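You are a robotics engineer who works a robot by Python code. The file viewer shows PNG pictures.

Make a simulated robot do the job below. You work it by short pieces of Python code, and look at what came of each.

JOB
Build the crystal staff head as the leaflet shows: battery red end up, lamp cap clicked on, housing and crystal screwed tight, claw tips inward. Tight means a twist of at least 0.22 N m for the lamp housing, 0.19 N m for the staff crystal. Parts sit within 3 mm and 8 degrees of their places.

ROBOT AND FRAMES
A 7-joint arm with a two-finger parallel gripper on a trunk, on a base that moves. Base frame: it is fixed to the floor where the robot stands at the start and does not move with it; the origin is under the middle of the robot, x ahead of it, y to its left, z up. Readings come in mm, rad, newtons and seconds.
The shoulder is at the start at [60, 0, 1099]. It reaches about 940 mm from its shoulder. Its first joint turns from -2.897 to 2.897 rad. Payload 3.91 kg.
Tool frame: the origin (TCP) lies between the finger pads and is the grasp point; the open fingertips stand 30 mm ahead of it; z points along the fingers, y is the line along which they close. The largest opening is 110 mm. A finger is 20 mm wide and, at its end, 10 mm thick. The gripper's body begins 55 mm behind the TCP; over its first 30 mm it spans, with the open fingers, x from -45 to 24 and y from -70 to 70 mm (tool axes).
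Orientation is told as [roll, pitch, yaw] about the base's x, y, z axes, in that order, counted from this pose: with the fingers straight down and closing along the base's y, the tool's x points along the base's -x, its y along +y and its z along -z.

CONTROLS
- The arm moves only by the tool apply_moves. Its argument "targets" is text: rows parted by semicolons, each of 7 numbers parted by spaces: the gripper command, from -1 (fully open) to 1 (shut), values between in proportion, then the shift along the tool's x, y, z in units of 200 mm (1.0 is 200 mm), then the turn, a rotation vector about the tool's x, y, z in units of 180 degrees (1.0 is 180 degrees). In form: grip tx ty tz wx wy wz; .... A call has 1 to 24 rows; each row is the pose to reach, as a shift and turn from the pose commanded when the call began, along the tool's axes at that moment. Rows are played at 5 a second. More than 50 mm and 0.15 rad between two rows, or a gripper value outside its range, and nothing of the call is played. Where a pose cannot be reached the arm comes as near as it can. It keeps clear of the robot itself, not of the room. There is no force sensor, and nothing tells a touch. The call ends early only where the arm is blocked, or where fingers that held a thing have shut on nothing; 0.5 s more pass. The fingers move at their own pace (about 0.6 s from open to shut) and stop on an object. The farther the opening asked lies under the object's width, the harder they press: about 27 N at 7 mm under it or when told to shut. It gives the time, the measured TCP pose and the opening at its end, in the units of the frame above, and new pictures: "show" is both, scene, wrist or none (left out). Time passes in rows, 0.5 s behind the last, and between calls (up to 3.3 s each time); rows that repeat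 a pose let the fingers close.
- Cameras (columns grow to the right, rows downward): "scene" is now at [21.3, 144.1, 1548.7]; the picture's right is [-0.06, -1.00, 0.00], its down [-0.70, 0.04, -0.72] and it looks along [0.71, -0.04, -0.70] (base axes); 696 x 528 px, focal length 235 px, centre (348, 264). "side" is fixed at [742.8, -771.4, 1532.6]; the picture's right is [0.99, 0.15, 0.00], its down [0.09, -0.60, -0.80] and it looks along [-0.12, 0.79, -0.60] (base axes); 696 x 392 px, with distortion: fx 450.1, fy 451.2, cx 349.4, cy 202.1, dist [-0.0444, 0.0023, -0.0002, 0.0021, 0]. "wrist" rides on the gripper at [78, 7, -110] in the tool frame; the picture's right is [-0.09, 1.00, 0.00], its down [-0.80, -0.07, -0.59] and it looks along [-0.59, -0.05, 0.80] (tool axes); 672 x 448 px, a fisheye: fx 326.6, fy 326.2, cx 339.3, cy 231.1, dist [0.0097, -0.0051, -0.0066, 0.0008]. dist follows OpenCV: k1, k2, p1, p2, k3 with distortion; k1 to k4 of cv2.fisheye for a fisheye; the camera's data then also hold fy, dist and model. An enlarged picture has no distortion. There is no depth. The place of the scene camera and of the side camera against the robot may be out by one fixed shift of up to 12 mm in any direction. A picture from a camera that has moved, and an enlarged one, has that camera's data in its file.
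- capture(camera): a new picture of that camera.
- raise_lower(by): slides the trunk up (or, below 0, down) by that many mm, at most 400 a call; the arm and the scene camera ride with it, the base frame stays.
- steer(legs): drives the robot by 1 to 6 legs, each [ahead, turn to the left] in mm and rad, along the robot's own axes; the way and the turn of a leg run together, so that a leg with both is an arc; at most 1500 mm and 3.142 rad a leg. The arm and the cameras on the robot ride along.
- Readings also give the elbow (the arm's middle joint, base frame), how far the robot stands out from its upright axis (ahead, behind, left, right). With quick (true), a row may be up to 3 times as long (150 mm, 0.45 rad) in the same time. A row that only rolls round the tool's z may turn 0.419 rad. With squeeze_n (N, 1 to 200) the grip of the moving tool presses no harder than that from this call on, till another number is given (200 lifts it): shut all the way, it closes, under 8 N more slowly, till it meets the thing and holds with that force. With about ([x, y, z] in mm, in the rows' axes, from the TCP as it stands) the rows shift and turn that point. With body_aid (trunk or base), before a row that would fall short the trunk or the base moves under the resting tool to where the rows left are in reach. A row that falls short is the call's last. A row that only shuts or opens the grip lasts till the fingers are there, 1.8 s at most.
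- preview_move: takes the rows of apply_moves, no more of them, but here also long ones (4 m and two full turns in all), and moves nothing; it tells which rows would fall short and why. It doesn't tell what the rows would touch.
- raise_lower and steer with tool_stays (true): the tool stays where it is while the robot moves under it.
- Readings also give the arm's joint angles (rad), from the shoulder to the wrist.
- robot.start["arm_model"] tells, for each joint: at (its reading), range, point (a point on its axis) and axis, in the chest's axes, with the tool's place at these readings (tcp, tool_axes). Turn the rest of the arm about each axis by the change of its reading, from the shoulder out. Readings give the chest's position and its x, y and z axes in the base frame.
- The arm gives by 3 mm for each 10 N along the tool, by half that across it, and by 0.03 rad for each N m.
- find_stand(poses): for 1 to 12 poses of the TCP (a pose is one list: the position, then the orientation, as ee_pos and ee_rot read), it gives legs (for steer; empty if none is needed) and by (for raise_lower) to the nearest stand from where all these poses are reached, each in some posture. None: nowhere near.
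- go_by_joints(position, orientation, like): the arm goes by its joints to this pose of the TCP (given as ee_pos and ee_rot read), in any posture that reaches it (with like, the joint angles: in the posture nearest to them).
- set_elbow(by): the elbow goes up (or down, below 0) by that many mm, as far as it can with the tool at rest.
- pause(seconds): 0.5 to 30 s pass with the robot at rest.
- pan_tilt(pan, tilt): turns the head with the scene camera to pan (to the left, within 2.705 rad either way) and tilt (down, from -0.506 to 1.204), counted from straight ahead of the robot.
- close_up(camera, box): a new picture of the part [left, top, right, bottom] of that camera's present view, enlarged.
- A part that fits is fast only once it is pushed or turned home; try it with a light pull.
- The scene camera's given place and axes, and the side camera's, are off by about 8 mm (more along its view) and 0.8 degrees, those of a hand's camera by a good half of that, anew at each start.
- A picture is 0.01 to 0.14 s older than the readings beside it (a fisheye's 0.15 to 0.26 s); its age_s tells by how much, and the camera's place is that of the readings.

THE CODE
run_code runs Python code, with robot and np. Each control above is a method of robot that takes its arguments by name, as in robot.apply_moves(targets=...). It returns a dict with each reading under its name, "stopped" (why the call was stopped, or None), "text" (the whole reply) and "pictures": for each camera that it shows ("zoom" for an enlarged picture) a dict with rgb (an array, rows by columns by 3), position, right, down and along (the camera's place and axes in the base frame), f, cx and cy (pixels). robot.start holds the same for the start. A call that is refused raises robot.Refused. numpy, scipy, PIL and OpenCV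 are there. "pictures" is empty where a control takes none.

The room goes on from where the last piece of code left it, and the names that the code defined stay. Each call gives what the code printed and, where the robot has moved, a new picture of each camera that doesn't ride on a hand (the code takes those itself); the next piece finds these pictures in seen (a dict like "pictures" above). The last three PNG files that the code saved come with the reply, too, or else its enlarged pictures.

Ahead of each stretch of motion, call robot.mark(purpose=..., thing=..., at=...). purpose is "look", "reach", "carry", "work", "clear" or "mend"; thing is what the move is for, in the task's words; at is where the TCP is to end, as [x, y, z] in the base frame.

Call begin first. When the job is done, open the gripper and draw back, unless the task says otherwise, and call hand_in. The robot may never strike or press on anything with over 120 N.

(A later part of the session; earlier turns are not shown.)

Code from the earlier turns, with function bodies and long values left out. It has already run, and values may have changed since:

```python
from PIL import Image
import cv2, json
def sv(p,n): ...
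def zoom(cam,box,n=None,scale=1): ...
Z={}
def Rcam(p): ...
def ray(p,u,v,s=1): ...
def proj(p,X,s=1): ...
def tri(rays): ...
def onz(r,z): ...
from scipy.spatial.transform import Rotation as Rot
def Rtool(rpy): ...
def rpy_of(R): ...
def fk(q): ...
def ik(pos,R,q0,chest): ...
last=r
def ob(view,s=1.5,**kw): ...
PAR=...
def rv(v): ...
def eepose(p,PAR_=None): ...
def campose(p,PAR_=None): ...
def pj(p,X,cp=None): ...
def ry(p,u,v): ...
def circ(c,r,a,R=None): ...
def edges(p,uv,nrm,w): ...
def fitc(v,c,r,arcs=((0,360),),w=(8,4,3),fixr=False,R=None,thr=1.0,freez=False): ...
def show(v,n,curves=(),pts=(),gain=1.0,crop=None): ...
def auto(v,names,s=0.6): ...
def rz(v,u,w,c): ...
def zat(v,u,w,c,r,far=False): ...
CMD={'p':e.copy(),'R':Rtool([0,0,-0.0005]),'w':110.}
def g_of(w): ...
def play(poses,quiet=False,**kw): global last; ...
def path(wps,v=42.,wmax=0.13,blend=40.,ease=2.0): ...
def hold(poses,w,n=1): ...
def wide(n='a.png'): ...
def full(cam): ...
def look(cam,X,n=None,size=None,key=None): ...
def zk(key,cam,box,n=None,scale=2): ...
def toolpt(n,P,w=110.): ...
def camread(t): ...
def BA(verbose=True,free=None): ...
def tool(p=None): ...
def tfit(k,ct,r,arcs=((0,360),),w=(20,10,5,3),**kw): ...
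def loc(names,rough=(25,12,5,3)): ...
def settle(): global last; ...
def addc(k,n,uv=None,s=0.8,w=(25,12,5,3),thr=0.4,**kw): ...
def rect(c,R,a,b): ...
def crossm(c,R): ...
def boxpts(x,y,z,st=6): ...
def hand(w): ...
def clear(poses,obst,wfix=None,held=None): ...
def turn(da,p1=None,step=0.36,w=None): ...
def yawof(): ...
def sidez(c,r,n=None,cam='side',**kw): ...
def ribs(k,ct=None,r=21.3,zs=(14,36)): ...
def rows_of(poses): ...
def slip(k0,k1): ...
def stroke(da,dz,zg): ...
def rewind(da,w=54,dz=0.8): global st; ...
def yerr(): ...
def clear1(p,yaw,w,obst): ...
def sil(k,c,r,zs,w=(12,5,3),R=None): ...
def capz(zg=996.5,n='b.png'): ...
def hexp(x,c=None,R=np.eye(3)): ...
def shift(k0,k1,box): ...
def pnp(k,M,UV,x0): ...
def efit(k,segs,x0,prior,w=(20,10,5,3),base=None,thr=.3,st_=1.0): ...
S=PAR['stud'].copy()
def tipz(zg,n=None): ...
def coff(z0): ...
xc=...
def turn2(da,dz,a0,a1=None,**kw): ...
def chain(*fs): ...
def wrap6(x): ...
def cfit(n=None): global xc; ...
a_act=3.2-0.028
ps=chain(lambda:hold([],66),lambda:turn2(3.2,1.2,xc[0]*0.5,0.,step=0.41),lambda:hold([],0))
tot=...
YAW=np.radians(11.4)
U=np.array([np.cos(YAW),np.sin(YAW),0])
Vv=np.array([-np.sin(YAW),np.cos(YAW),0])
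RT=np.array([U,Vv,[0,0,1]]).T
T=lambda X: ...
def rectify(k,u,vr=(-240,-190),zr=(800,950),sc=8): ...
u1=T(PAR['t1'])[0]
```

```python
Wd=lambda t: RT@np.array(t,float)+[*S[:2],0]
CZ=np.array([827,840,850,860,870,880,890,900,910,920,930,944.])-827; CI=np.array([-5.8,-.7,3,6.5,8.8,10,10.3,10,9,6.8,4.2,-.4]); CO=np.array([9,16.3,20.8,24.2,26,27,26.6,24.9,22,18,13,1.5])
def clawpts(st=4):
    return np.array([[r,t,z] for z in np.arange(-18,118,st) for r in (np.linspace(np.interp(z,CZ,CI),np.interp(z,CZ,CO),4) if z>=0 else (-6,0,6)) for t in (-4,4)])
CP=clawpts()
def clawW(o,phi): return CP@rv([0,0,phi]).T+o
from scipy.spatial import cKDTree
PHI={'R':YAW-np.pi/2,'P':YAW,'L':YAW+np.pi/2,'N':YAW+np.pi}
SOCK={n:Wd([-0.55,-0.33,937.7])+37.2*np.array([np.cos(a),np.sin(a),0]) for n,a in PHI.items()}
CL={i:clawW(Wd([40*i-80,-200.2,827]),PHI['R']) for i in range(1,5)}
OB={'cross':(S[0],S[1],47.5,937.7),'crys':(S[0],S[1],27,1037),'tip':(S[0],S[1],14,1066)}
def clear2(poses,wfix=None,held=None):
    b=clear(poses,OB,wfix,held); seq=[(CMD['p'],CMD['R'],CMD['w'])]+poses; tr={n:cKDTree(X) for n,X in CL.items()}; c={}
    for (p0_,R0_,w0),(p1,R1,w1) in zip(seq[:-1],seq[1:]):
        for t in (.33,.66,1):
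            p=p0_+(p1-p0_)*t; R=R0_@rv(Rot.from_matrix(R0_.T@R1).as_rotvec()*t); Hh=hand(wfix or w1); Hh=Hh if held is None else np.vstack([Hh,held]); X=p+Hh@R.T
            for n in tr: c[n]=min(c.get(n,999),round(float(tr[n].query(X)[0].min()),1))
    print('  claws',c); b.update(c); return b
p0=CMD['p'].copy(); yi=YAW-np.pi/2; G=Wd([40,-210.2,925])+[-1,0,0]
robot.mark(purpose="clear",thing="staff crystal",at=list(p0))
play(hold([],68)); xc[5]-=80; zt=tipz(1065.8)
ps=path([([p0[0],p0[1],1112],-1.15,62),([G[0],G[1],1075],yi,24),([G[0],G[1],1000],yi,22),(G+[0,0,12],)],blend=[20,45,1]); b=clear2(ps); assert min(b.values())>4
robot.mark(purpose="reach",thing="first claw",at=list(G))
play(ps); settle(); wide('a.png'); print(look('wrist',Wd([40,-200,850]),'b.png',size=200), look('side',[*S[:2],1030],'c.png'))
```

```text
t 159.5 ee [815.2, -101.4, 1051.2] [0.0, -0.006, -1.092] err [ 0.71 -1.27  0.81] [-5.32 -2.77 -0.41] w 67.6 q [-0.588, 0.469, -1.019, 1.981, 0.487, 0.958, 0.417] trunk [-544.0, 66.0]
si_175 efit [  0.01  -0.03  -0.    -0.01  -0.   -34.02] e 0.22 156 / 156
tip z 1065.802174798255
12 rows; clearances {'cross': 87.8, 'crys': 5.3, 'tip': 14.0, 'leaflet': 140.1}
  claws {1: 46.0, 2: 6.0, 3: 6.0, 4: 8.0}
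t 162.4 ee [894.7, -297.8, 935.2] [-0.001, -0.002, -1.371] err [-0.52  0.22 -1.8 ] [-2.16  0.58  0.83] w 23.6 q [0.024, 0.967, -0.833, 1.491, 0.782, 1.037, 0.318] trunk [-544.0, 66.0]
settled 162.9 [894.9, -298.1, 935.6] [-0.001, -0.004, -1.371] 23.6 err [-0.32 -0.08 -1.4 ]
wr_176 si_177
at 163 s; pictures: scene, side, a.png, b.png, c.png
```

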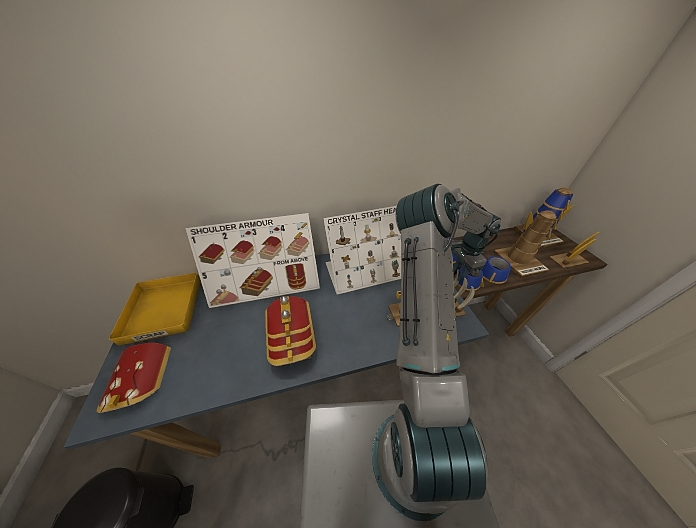

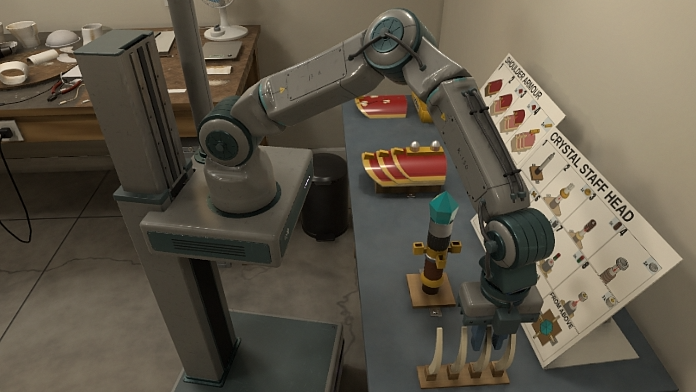

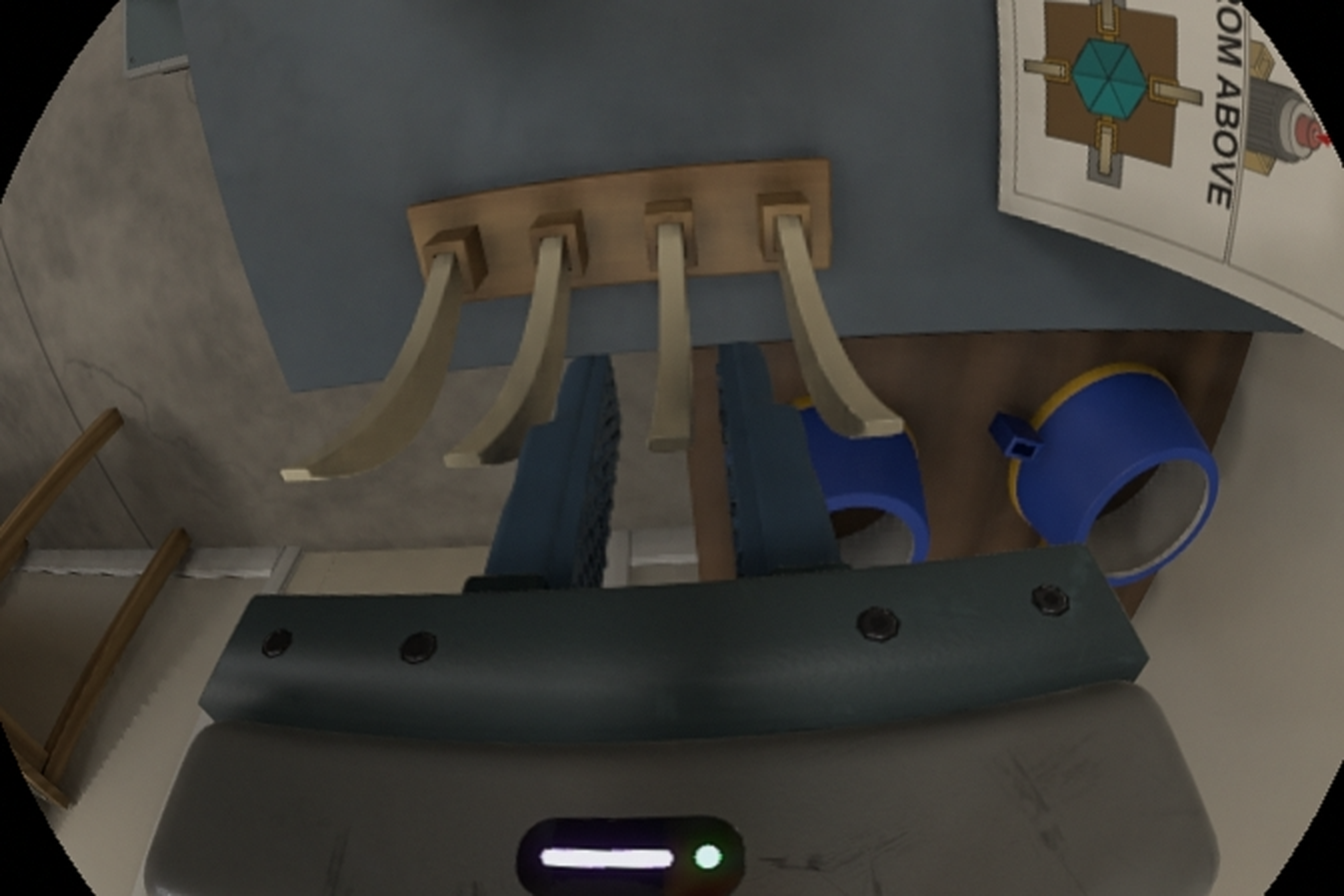

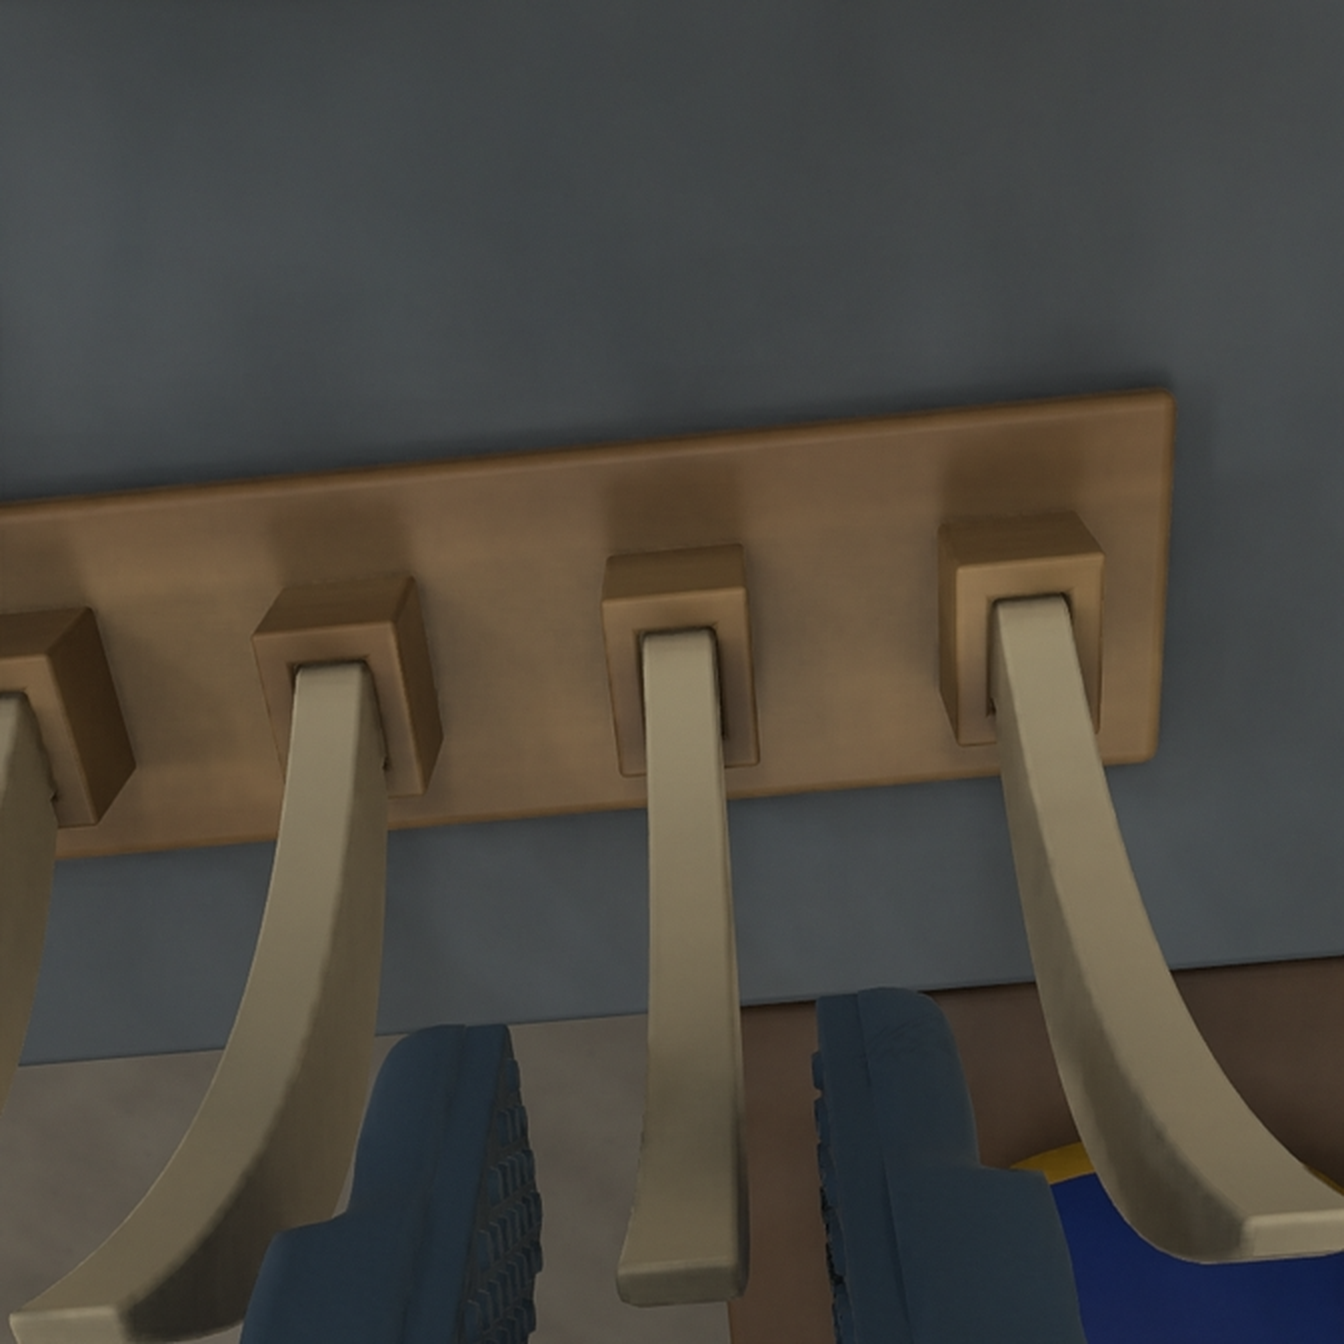

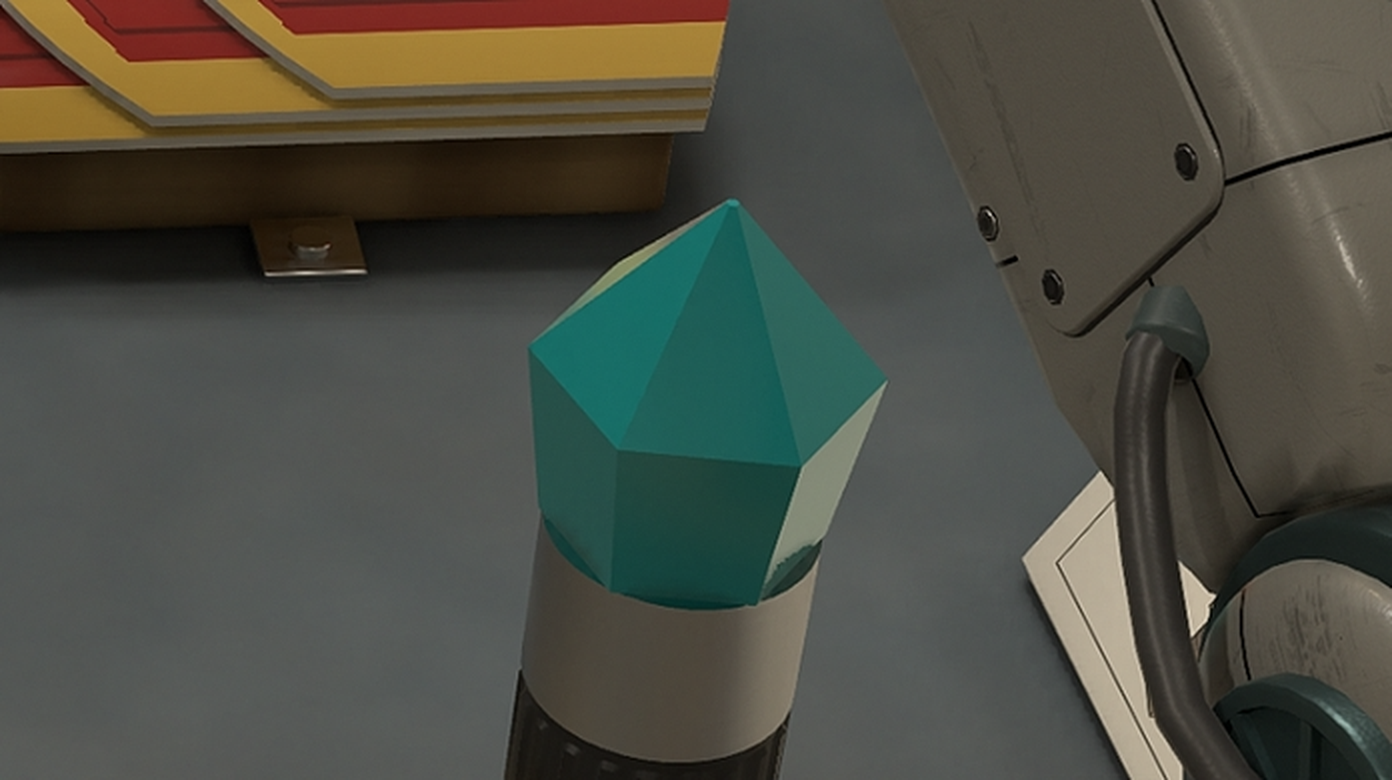

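```python
print(CMD); print(last['text'] if 'text' in last else last)
import inspect
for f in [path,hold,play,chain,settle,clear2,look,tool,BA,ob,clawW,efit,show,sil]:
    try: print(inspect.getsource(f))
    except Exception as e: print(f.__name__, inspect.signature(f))
print(CZ,CI,CO); print(SOCK,PHI); print(CL.keys())
e,Re=tool(); print(T(e),Re)
```

```text
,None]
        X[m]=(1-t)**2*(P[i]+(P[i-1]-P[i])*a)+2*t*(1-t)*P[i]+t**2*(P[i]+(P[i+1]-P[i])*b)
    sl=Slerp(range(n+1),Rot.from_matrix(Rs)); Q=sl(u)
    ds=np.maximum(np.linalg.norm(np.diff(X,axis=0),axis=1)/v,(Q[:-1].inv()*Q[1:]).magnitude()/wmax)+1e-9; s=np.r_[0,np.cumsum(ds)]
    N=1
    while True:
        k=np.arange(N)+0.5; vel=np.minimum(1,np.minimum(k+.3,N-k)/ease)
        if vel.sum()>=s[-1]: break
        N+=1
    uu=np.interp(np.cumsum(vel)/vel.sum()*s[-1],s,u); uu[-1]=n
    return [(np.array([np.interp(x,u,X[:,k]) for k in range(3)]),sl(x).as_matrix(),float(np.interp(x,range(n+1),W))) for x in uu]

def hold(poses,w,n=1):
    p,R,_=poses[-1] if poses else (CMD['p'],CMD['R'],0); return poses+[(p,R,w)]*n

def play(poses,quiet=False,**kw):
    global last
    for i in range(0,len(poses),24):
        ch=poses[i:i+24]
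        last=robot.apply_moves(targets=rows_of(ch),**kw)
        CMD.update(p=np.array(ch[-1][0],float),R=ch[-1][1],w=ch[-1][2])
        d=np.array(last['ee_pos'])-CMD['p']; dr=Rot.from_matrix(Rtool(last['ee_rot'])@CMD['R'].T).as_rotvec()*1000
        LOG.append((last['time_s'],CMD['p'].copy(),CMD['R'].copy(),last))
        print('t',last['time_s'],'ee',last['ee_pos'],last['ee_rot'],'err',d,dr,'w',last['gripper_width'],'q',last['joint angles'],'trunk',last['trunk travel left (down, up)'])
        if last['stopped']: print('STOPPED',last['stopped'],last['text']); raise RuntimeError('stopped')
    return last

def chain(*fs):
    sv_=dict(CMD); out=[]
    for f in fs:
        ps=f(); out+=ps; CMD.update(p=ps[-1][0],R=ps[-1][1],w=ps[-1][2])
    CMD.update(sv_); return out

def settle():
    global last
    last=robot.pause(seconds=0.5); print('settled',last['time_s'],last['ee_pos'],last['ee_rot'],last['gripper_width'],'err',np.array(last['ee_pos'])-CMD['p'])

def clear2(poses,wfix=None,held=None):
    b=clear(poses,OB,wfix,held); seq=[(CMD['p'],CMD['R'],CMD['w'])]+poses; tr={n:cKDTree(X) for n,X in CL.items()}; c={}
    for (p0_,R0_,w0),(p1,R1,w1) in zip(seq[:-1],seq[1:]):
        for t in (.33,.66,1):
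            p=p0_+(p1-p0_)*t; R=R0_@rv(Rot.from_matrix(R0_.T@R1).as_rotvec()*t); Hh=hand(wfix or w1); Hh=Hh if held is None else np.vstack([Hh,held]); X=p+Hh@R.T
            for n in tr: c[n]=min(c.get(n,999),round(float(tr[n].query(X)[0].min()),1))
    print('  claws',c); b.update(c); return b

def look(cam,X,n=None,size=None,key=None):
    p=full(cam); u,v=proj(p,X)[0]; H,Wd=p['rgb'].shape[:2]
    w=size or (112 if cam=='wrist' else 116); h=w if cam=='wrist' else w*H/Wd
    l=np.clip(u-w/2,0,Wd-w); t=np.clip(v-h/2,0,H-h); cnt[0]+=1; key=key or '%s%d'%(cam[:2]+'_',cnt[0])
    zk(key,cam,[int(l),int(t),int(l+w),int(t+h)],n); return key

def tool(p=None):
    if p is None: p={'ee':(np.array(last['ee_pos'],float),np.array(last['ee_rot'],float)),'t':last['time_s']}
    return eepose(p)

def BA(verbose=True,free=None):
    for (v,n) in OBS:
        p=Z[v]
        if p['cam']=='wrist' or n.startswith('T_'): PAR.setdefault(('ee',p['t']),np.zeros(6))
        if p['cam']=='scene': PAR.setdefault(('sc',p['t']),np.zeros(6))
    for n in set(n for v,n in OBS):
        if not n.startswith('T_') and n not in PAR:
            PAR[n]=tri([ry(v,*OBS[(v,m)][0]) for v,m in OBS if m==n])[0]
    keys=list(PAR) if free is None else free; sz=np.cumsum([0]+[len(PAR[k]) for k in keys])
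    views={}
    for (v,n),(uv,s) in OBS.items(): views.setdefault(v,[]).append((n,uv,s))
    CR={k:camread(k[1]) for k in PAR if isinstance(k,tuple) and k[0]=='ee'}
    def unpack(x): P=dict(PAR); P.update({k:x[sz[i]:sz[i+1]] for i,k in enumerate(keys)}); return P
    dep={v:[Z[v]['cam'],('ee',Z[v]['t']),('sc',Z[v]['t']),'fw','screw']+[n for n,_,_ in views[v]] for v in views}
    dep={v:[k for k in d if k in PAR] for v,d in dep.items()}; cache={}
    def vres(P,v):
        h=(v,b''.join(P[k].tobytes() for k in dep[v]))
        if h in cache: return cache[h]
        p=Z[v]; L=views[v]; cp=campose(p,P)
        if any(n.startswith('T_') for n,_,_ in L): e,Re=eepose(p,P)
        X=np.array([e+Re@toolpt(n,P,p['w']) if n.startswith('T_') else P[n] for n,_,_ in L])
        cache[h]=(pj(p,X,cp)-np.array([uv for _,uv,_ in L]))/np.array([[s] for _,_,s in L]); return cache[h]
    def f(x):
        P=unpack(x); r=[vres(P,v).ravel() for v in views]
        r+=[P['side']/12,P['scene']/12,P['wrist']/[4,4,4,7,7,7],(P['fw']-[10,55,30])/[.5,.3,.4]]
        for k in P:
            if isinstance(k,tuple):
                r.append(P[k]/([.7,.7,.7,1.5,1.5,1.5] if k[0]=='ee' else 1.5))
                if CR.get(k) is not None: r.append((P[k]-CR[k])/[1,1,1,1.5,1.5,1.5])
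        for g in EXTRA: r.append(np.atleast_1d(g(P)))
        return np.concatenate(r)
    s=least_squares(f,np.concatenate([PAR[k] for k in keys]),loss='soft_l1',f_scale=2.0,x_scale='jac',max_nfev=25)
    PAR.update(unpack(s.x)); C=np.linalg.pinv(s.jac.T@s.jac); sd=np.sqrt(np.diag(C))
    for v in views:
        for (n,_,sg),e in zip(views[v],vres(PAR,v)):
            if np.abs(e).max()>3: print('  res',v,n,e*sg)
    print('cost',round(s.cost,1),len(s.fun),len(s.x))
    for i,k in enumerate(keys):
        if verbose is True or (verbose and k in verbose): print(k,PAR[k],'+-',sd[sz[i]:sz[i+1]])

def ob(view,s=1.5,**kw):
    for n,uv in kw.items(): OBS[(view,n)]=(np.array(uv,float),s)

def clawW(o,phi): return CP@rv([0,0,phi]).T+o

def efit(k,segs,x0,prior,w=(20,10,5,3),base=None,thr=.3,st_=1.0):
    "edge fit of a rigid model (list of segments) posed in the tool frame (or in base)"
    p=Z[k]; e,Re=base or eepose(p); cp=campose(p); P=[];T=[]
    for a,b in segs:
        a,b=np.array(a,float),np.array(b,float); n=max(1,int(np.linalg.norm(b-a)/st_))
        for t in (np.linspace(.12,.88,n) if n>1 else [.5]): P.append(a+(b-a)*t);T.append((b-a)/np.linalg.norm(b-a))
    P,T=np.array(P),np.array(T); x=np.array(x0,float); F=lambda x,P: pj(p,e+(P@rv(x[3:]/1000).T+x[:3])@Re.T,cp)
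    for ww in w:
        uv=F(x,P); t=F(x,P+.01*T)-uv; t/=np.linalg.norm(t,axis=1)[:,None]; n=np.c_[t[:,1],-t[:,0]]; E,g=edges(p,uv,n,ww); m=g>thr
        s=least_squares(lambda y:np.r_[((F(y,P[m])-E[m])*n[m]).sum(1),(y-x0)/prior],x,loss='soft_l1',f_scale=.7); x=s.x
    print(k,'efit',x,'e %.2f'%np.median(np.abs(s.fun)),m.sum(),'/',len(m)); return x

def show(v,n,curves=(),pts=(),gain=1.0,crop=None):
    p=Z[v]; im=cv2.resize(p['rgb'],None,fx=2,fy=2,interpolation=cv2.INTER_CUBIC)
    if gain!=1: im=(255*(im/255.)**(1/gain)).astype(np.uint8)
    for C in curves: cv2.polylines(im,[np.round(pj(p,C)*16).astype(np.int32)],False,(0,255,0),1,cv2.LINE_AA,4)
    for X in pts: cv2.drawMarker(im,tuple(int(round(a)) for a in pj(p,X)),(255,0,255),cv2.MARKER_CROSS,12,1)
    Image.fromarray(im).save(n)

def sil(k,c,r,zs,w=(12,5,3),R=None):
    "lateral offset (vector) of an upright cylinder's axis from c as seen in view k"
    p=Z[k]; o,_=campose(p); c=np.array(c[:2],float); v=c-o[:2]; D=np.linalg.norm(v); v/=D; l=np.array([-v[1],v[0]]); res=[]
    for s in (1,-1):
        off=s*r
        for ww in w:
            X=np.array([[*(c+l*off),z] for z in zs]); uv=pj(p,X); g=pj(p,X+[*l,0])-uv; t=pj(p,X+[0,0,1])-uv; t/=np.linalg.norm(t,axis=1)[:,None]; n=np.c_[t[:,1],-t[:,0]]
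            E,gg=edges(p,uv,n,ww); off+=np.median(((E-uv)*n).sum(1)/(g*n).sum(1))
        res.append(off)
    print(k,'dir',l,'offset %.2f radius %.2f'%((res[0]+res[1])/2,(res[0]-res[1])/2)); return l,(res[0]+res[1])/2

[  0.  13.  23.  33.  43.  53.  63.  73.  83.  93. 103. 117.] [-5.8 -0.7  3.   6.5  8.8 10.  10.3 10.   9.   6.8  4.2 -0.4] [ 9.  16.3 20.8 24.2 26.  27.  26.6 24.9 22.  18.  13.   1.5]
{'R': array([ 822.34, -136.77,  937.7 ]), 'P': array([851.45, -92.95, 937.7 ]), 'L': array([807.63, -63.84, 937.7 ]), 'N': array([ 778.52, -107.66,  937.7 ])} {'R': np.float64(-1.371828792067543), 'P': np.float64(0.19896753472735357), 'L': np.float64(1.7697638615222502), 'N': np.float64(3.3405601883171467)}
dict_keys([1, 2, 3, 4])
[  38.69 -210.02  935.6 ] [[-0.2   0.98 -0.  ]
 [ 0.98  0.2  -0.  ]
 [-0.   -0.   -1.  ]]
at 163 s; pictures: none, as the robot has not moved
```

```python
wide('a.png')
e,Re=tool()
k1=look('side',Wd([40,-205,900]),'b.png',size=150)
k2=look('wrist',Wd([40,-205,900]),'c.png',size=220); print(k1,k2)
```

```text
si_178 wr_179
at 163 s; pictures: a.png, b.png, c.png
```

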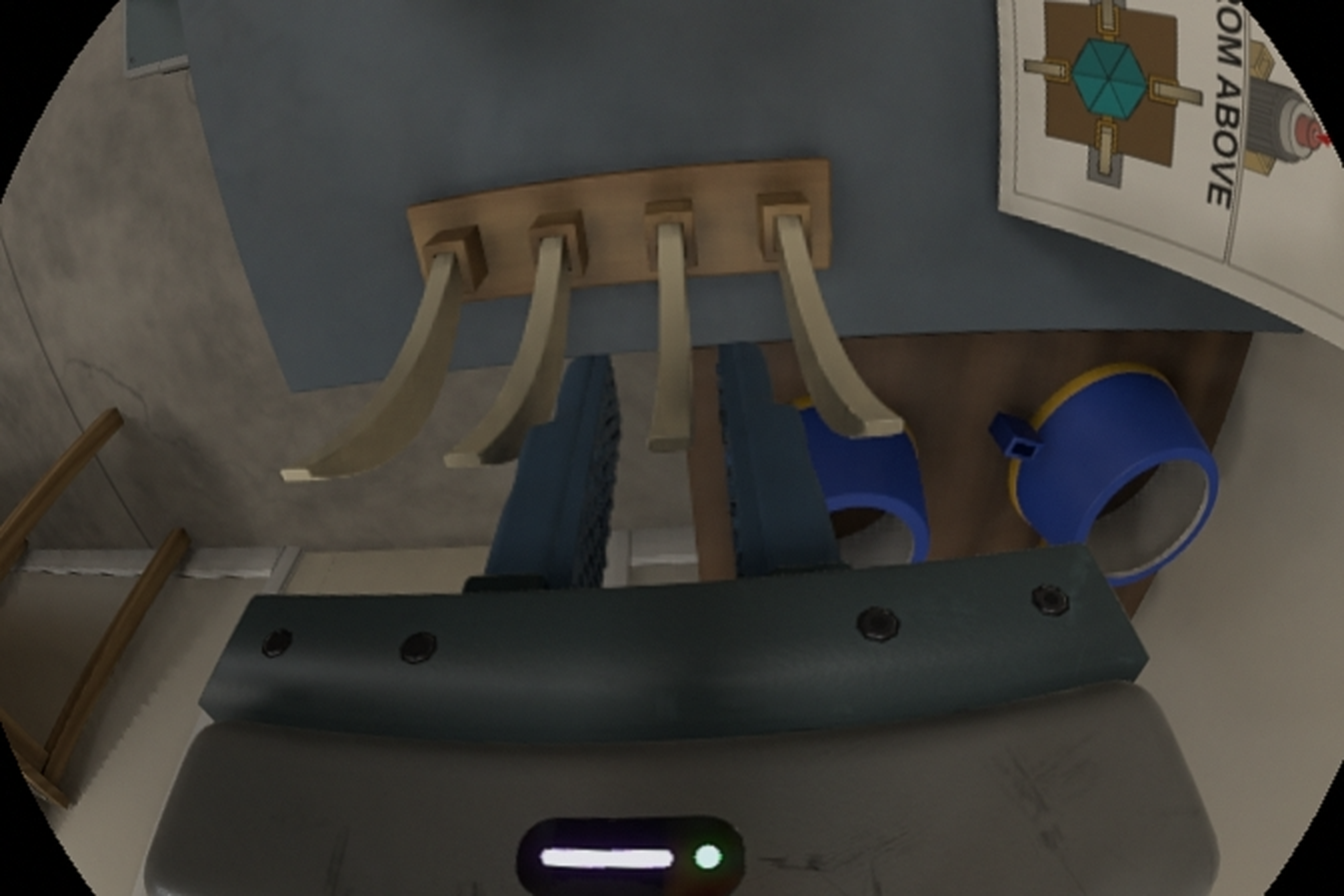

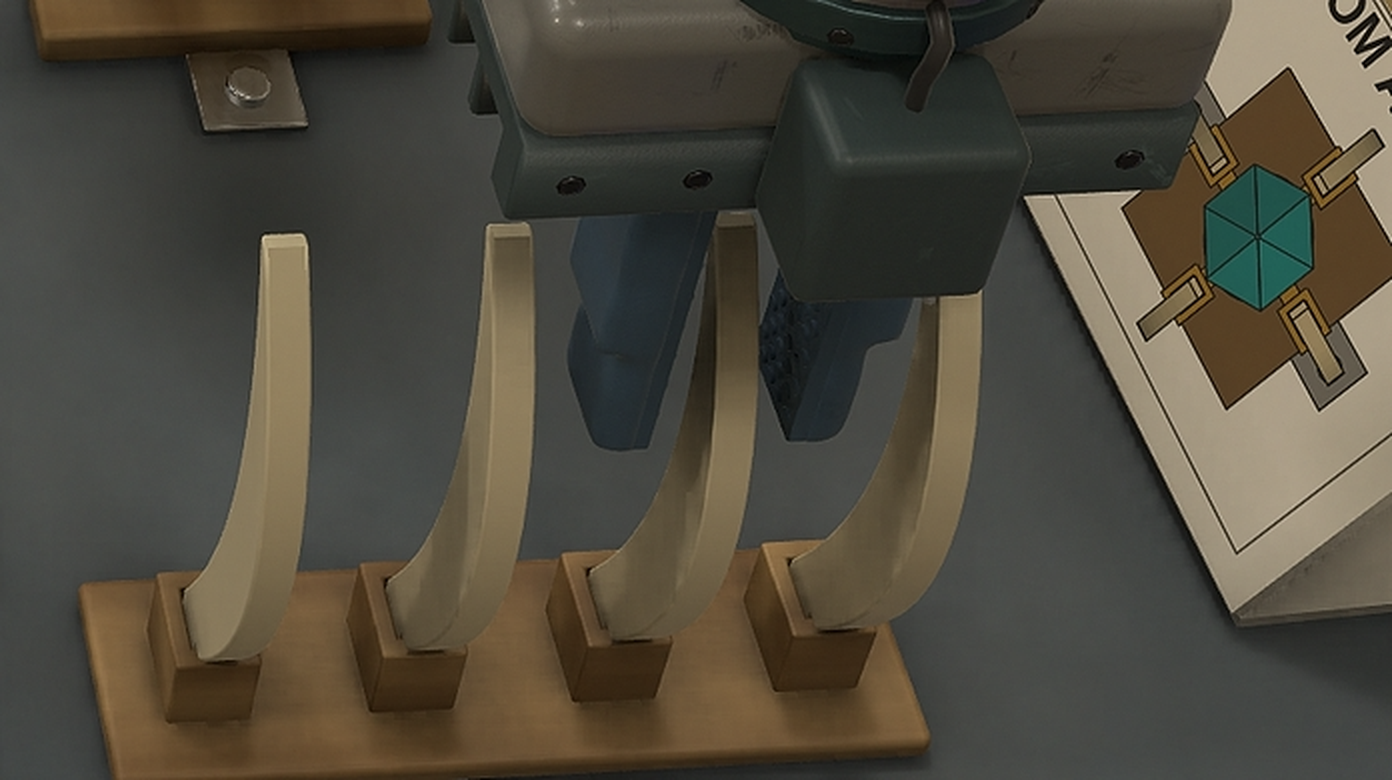

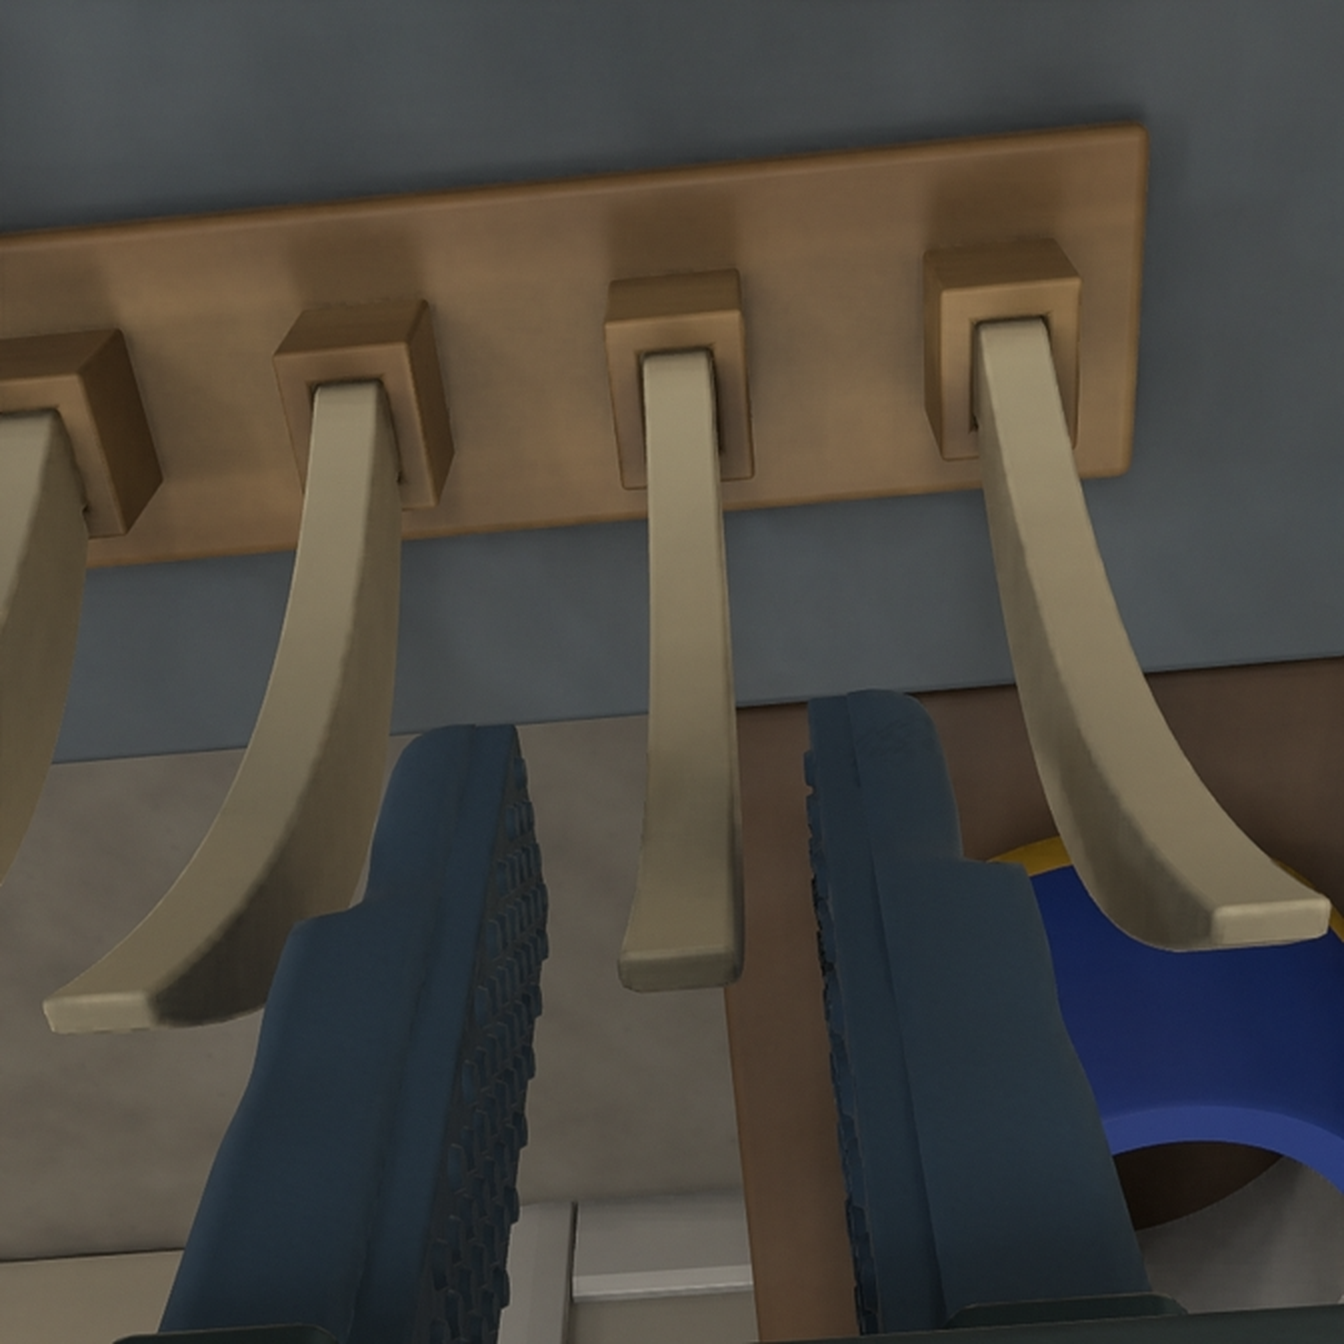

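```python
e,Re=eepose(Z[k2])
for nm,uv,z in [('tipL',(619,962),944),('tipR',(734,955),944),('b3a',(606,321),825),('b3b',(742,310),825),('b3c',(753,478),825),('b3d',(624,489),825),('b2a',(274,356),825),('b2b',(408,343),825),('b4a',(942,291),825),('b4b',(1080,278),825)]:
    X=onz(ry(k2,*uv),z); print(nm,T(X),Re.T@(X-e))
for nm,uv,z in [('b3 fl',(590,645),825),('b3 fr',(672,641),825),('b3 bl',(562,552),825),('b4 fl',(795,634),825),('b4 fr',(877,630),825),('b4 bl',(762,543),825),('b2 fl',(384,655),825),('b2 fr',(467,651),825),('b1 fl',(177,666),825),('b1 fr',(261,662),825),('b1 bl',(158,573),825)]:
    print(nm,T(onz(ry(k1,*uv),z)))
for nm,uv in [('tip1',(285,239)),('tip2',(508,229)),('tip3',(735,219))]:
    print(nm,T(onz(ry(k1,*uv),944)))
print(T(CMD['p']), T(G))
```

```text
tipL [  36.41 -199.69  944.  ] [10.29 -2.28 -8.44]
tipR [  44.24 -199.85  944.  ] [10.13  5.55 -8.45]
b3a [  32.14 -189.55  825.  ] [ 20.91  -6.42 110.52]
b3b [  48.36 -189.78  825.  ] [ 20.67   9.8  110.51]
b3c [  48.19 -210.09  825.  ] [  0.36   9.61 110.59]
b3d [  31.9 -210.   825. ] [  0.47  -6.68 110.61]
b2a [  -8.12 -189.91  825.  ] [ 20.59 -46.69 110.57]
b2b [   8.21 -189.89  825.  ] [ 20.59 -30.35 110.55]
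b4a [  72.02 -189.8   825.  ] [ 20.63  33.46 110.48]
b4b [  88.19 -189.83  825.  ] [ 20.59  49.63 110.47]
b3 fl [  32.43 -209.65  825.  ]
b3 fr [  48.44 -209.67  825.  ]
b3 bl [  32.41 -189.58  825.  ]
b4 fl [  72.58 -209.49  825.  ]
b4 fr [  88.66 -209.51  825.  ]
b4 bl [  72.25 -189.75  825.  ]
b2 fl [  -7.67 -209.6   825.  ]
b2 fr [   8.47 -209.63  825.  ]
b1 fl [ -47.82 -209.74  825.  ]
b1 fr [ -31.57 -209.78  825.  ]
b1 bl [ -47.72 -189.86  825.  ]
tip1 [ -39.72 -200.66  944.  ]
tip2 [  -0.06 -200.68  944.  ]
tip3 [  40.49 -200.74  944.  ]
[  39.02 -210.    937.  ] [  39.02 -210.    925.  ]
at 163 s; pictures: none, as the robot has not moved
```

```python
G=Wd([40.2,-210.0,925])
robot.mark(purpose='reach',thing='first claw',at=G.tolist())
ps=hold(path([(G,None,None)],v=20),0)
print(rows_of(ps))
play(ps,squeeze_n=200)
k1=look('side',Wd([40,-205,880]),'b.png',size=130)
k2=look('wrist',Wd([40,-205,890]),'c.png',size=220); print(k1,k2)
```

```text
0.600000 0.000007 0.003632 0.036923 0.000000 0.000000 0.000000; 0.600000 0.000012 0.005901 0.060000 0.000000 0.000000 0.000000; 1.000000 0.000012 0.005901 0.060000 0.000000 0.000000 0.000000
t 164.1 ee [896.4, -297.5, 925.4] [-0.001, -0.002, -1.371] err [0.02 0.29 0.4 ] [-2.16  0.58  0.83] w 7.3 q [0.03, 0.981, -0.82, 1.489, 0.791, 1.023, 0.316] trunk [-544.0, 66.0]
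si_180 wr_181
at 164 s; pictures: scene, side, b.png, c.png
```

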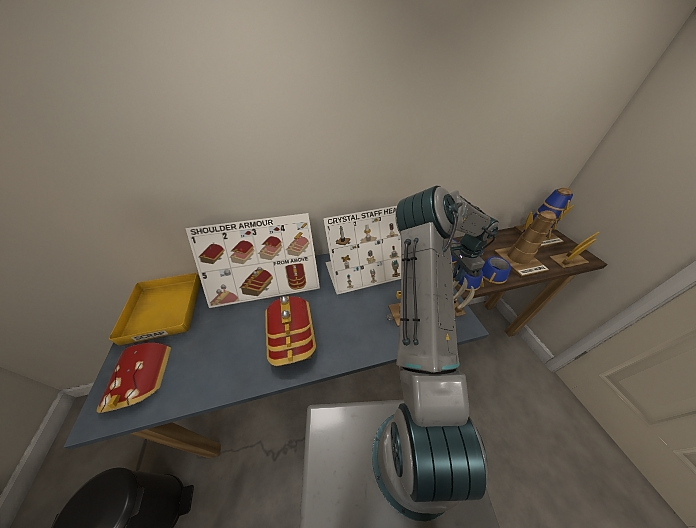

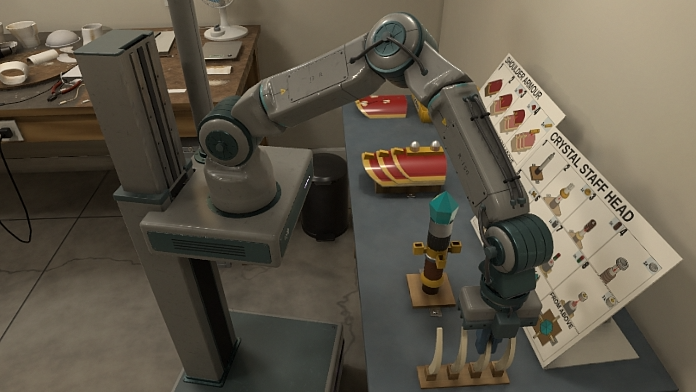

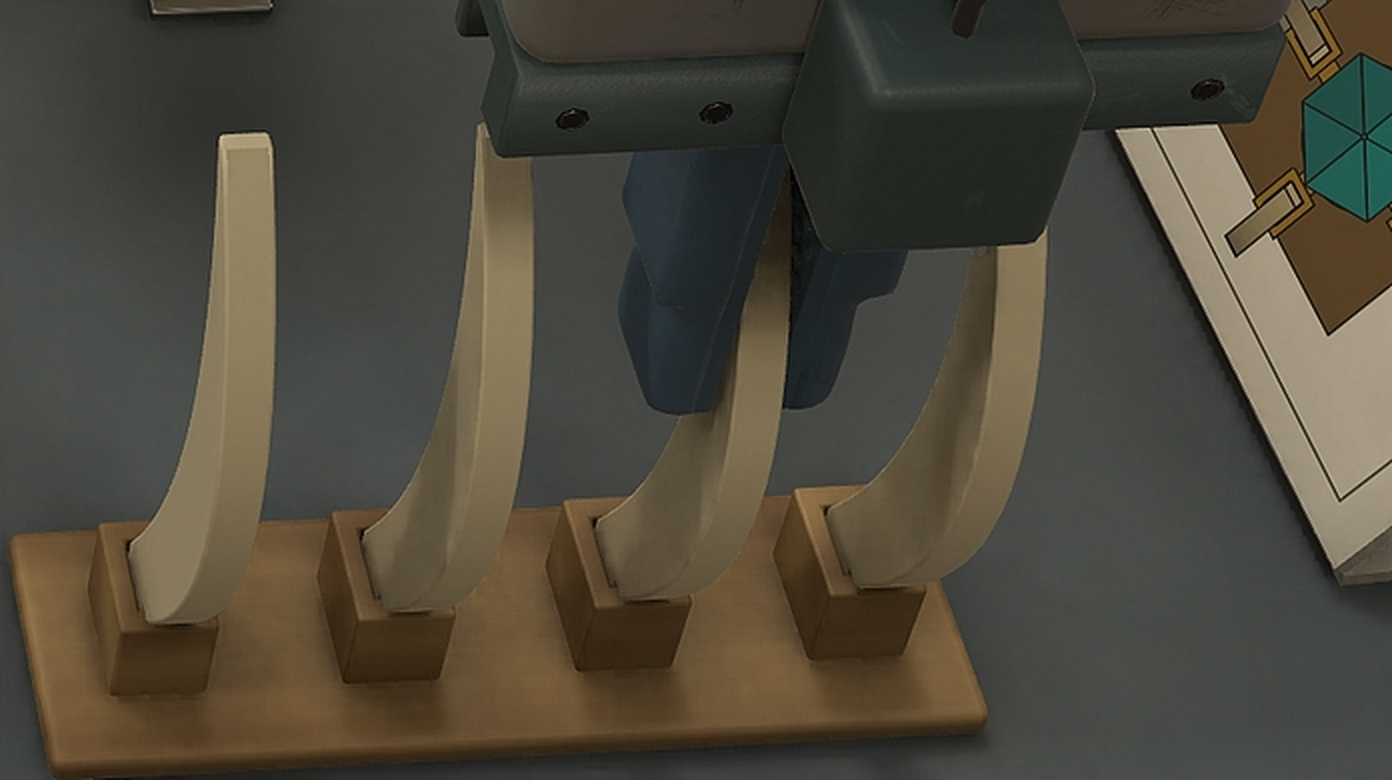

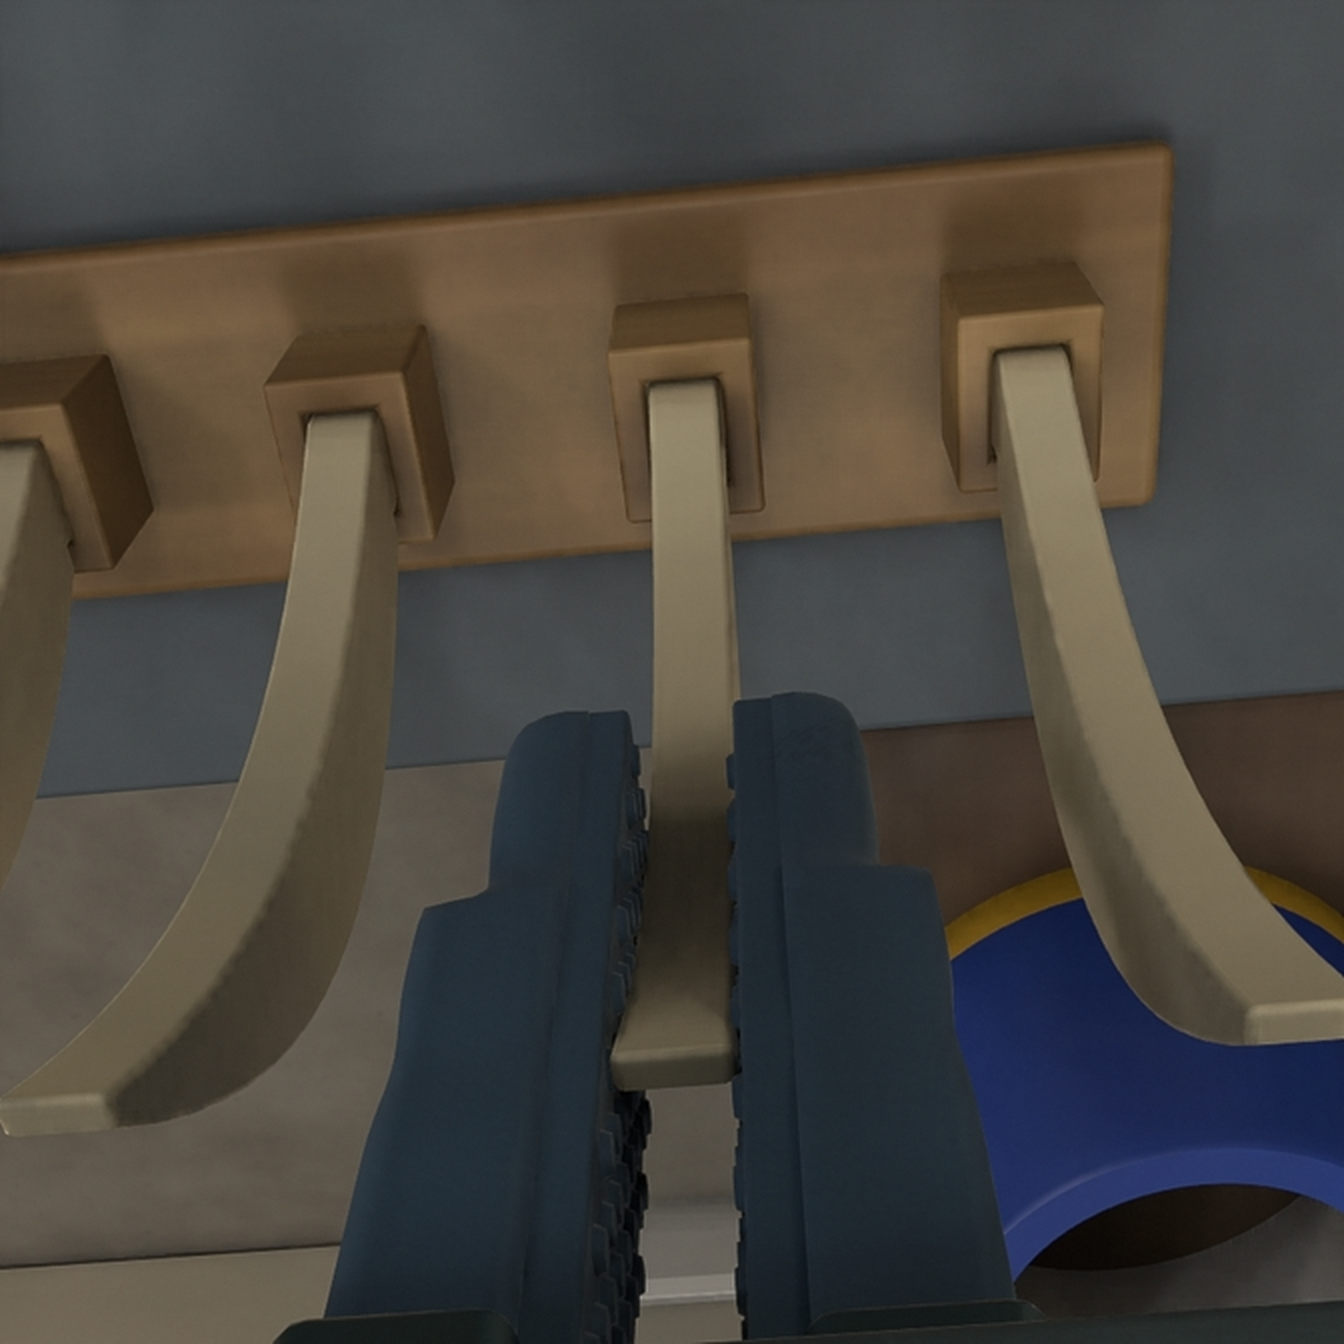

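```python
kg1=k2
e,Re=eepose(Z[k2]); print(T(e))
for nm,uv,z in [('tipL',(612,1058),944),('tipR',(733,1049),944),('shL',(650,385),827),('shR',(717,380),827),('b3a',(609,350),825),('b3b',(751,338),825),('b3c',(763,511),825),('b3d',(629,521),825)]:
    X=onz(ry(k2,*uv),z); print(nm,T(X),Re.T@(X-e))
CL.pop(3,None)
ten=np.array([[x,y,-z] for x in (-6,0,6) for y in (-4,4) for z in (0,7,14,21)],float)
def claw_in_tool(sgn=1,off=10,dz=98):
    P=np.vstack([CP,ten]); return np.c_[sgn*(off-P[:,0]),P[:,1],dz-P[:,2]]
HC=claw_in_tool()
def sockp(n,z,dr=0): return np.array([*(SOCK[n][:2]+(10+dr)*np.array([np.cos(PHI[n]),np.sin(PHI[n])])),z])
H=sockp('R',1064)
ps=chain(lambda:path([(G+[0,0,28],None,None)],v=16),lambda:path([(G+[0,0,75],None,None),(Wd([8,-120,1078]),None,None),(sockp('R',1078),None,None),(H,None,None)],v=36,blend=30))
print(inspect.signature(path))
ps=path([(G+[0,0,65],None,None),(Wd([8,-120,1078]),None,None),(sockp('R',1078),None,None),(H,None,None)],v=30,blend=30,ease=3)
for p,R,w in ps: print(T(p))
clear2(ps,8,HC)
print(robot.preview_move(targets=rows_of(ps))['text'])
```

```text
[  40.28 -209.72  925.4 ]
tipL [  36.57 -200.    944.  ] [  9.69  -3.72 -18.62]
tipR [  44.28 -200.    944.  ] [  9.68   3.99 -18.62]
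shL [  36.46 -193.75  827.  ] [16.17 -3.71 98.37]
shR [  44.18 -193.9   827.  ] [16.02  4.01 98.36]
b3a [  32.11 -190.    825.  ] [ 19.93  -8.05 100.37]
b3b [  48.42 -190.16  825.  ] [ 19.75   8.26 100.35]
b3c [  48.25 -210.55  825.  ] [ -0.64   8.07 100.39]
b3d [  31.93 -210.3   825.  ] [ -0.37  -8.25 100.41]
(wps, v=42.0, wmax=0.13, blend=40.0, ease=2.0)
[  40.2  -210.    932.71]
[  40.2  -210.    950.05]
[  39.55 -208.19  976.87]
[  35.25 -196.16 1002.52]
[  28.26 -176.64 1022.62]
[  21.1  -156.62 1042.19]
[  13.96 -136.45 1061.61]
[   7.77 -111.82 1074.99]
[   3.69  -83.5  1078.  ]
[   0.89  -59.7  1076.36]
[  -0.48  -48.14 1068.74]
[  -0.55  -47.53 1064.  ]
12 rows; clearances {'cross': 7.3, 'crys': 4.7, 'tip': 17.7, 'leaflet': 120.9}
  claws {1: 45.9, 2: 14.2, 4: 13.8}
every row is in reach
at 164 s; pictures: scene, side
```

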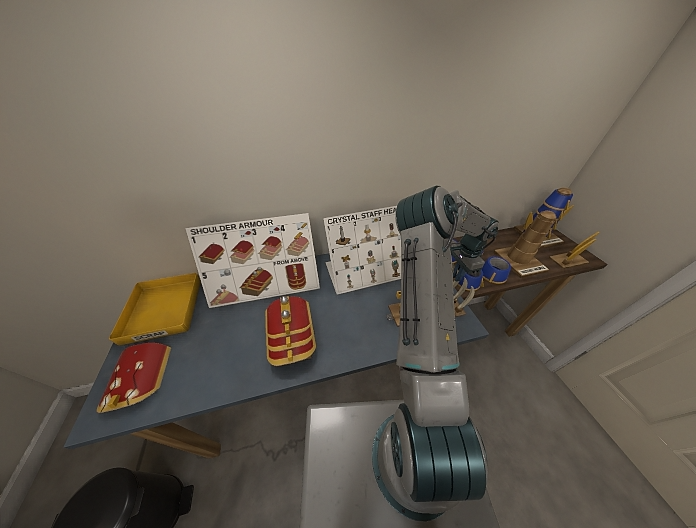

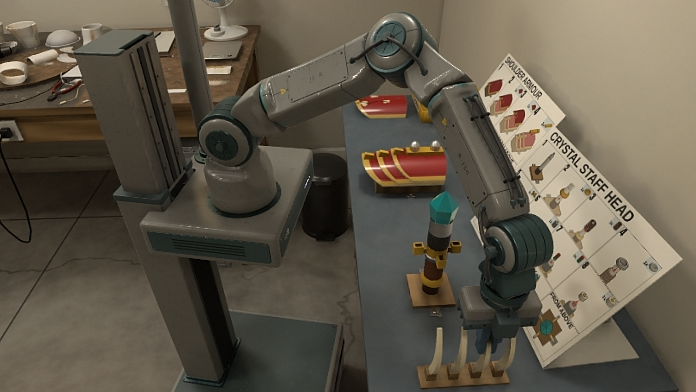

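```python
robot.mark(purpose='carry',thing='first claw',at=sockp('R',1037).tolist())
play(ps); settle()
e,Re=tool(); print(T(e))
k1=look('side',SOCK['R']+[0,0,15],'a.png')
k2=look('wrist',[*S,1040],'b.png',size=200)
k3=look('scene',SOCK['R']+[0,0,15],'c.png'); print(k1,k2,k3)
```

```text
t 167.0 ee [823.1, -147.5, 1066.3] [-0.001, -0.002, -1.371] err [-1.22 -0.92  2.3 ] [-2.16  0.58  0.83] w 7.3 q [-0.51, 0.543, -1.094, 1.89, 0.555, 1.052, 0.552] trunk [-544.0, 66.0]
settled 167.5 [823.4, -147.4, 1066.1] [-0.001, -0.002, -1.371] 7.3 err [-0.92 -0.82  2.1 ]
[  -1.61  -48.16 1066.1 ]
Traceback (most recent call last):
  File "code83", line 5, in <module>
    k2=look('wrist',[*S,1040],'b.png',size=200)
  File "code17", line 10, in look
    p=full(cam); u,v=proj(p,X)[0]; H,Wd=p['rgb'].shape[:2]
                     ~~~~^^^^^
  File "code5", line 18, in proj
    X=np.atleast_2d(np.array(X,float)); c=(X-np.array(p['position']))@Rcam(p)
                                           ~^~~~~~~~~~~~~~~~~~~~~~~~
ValueError: operands could not be broadcast together with shapes (1,4) (3,)
at 168 s; pictures: scene, side, a.png
```

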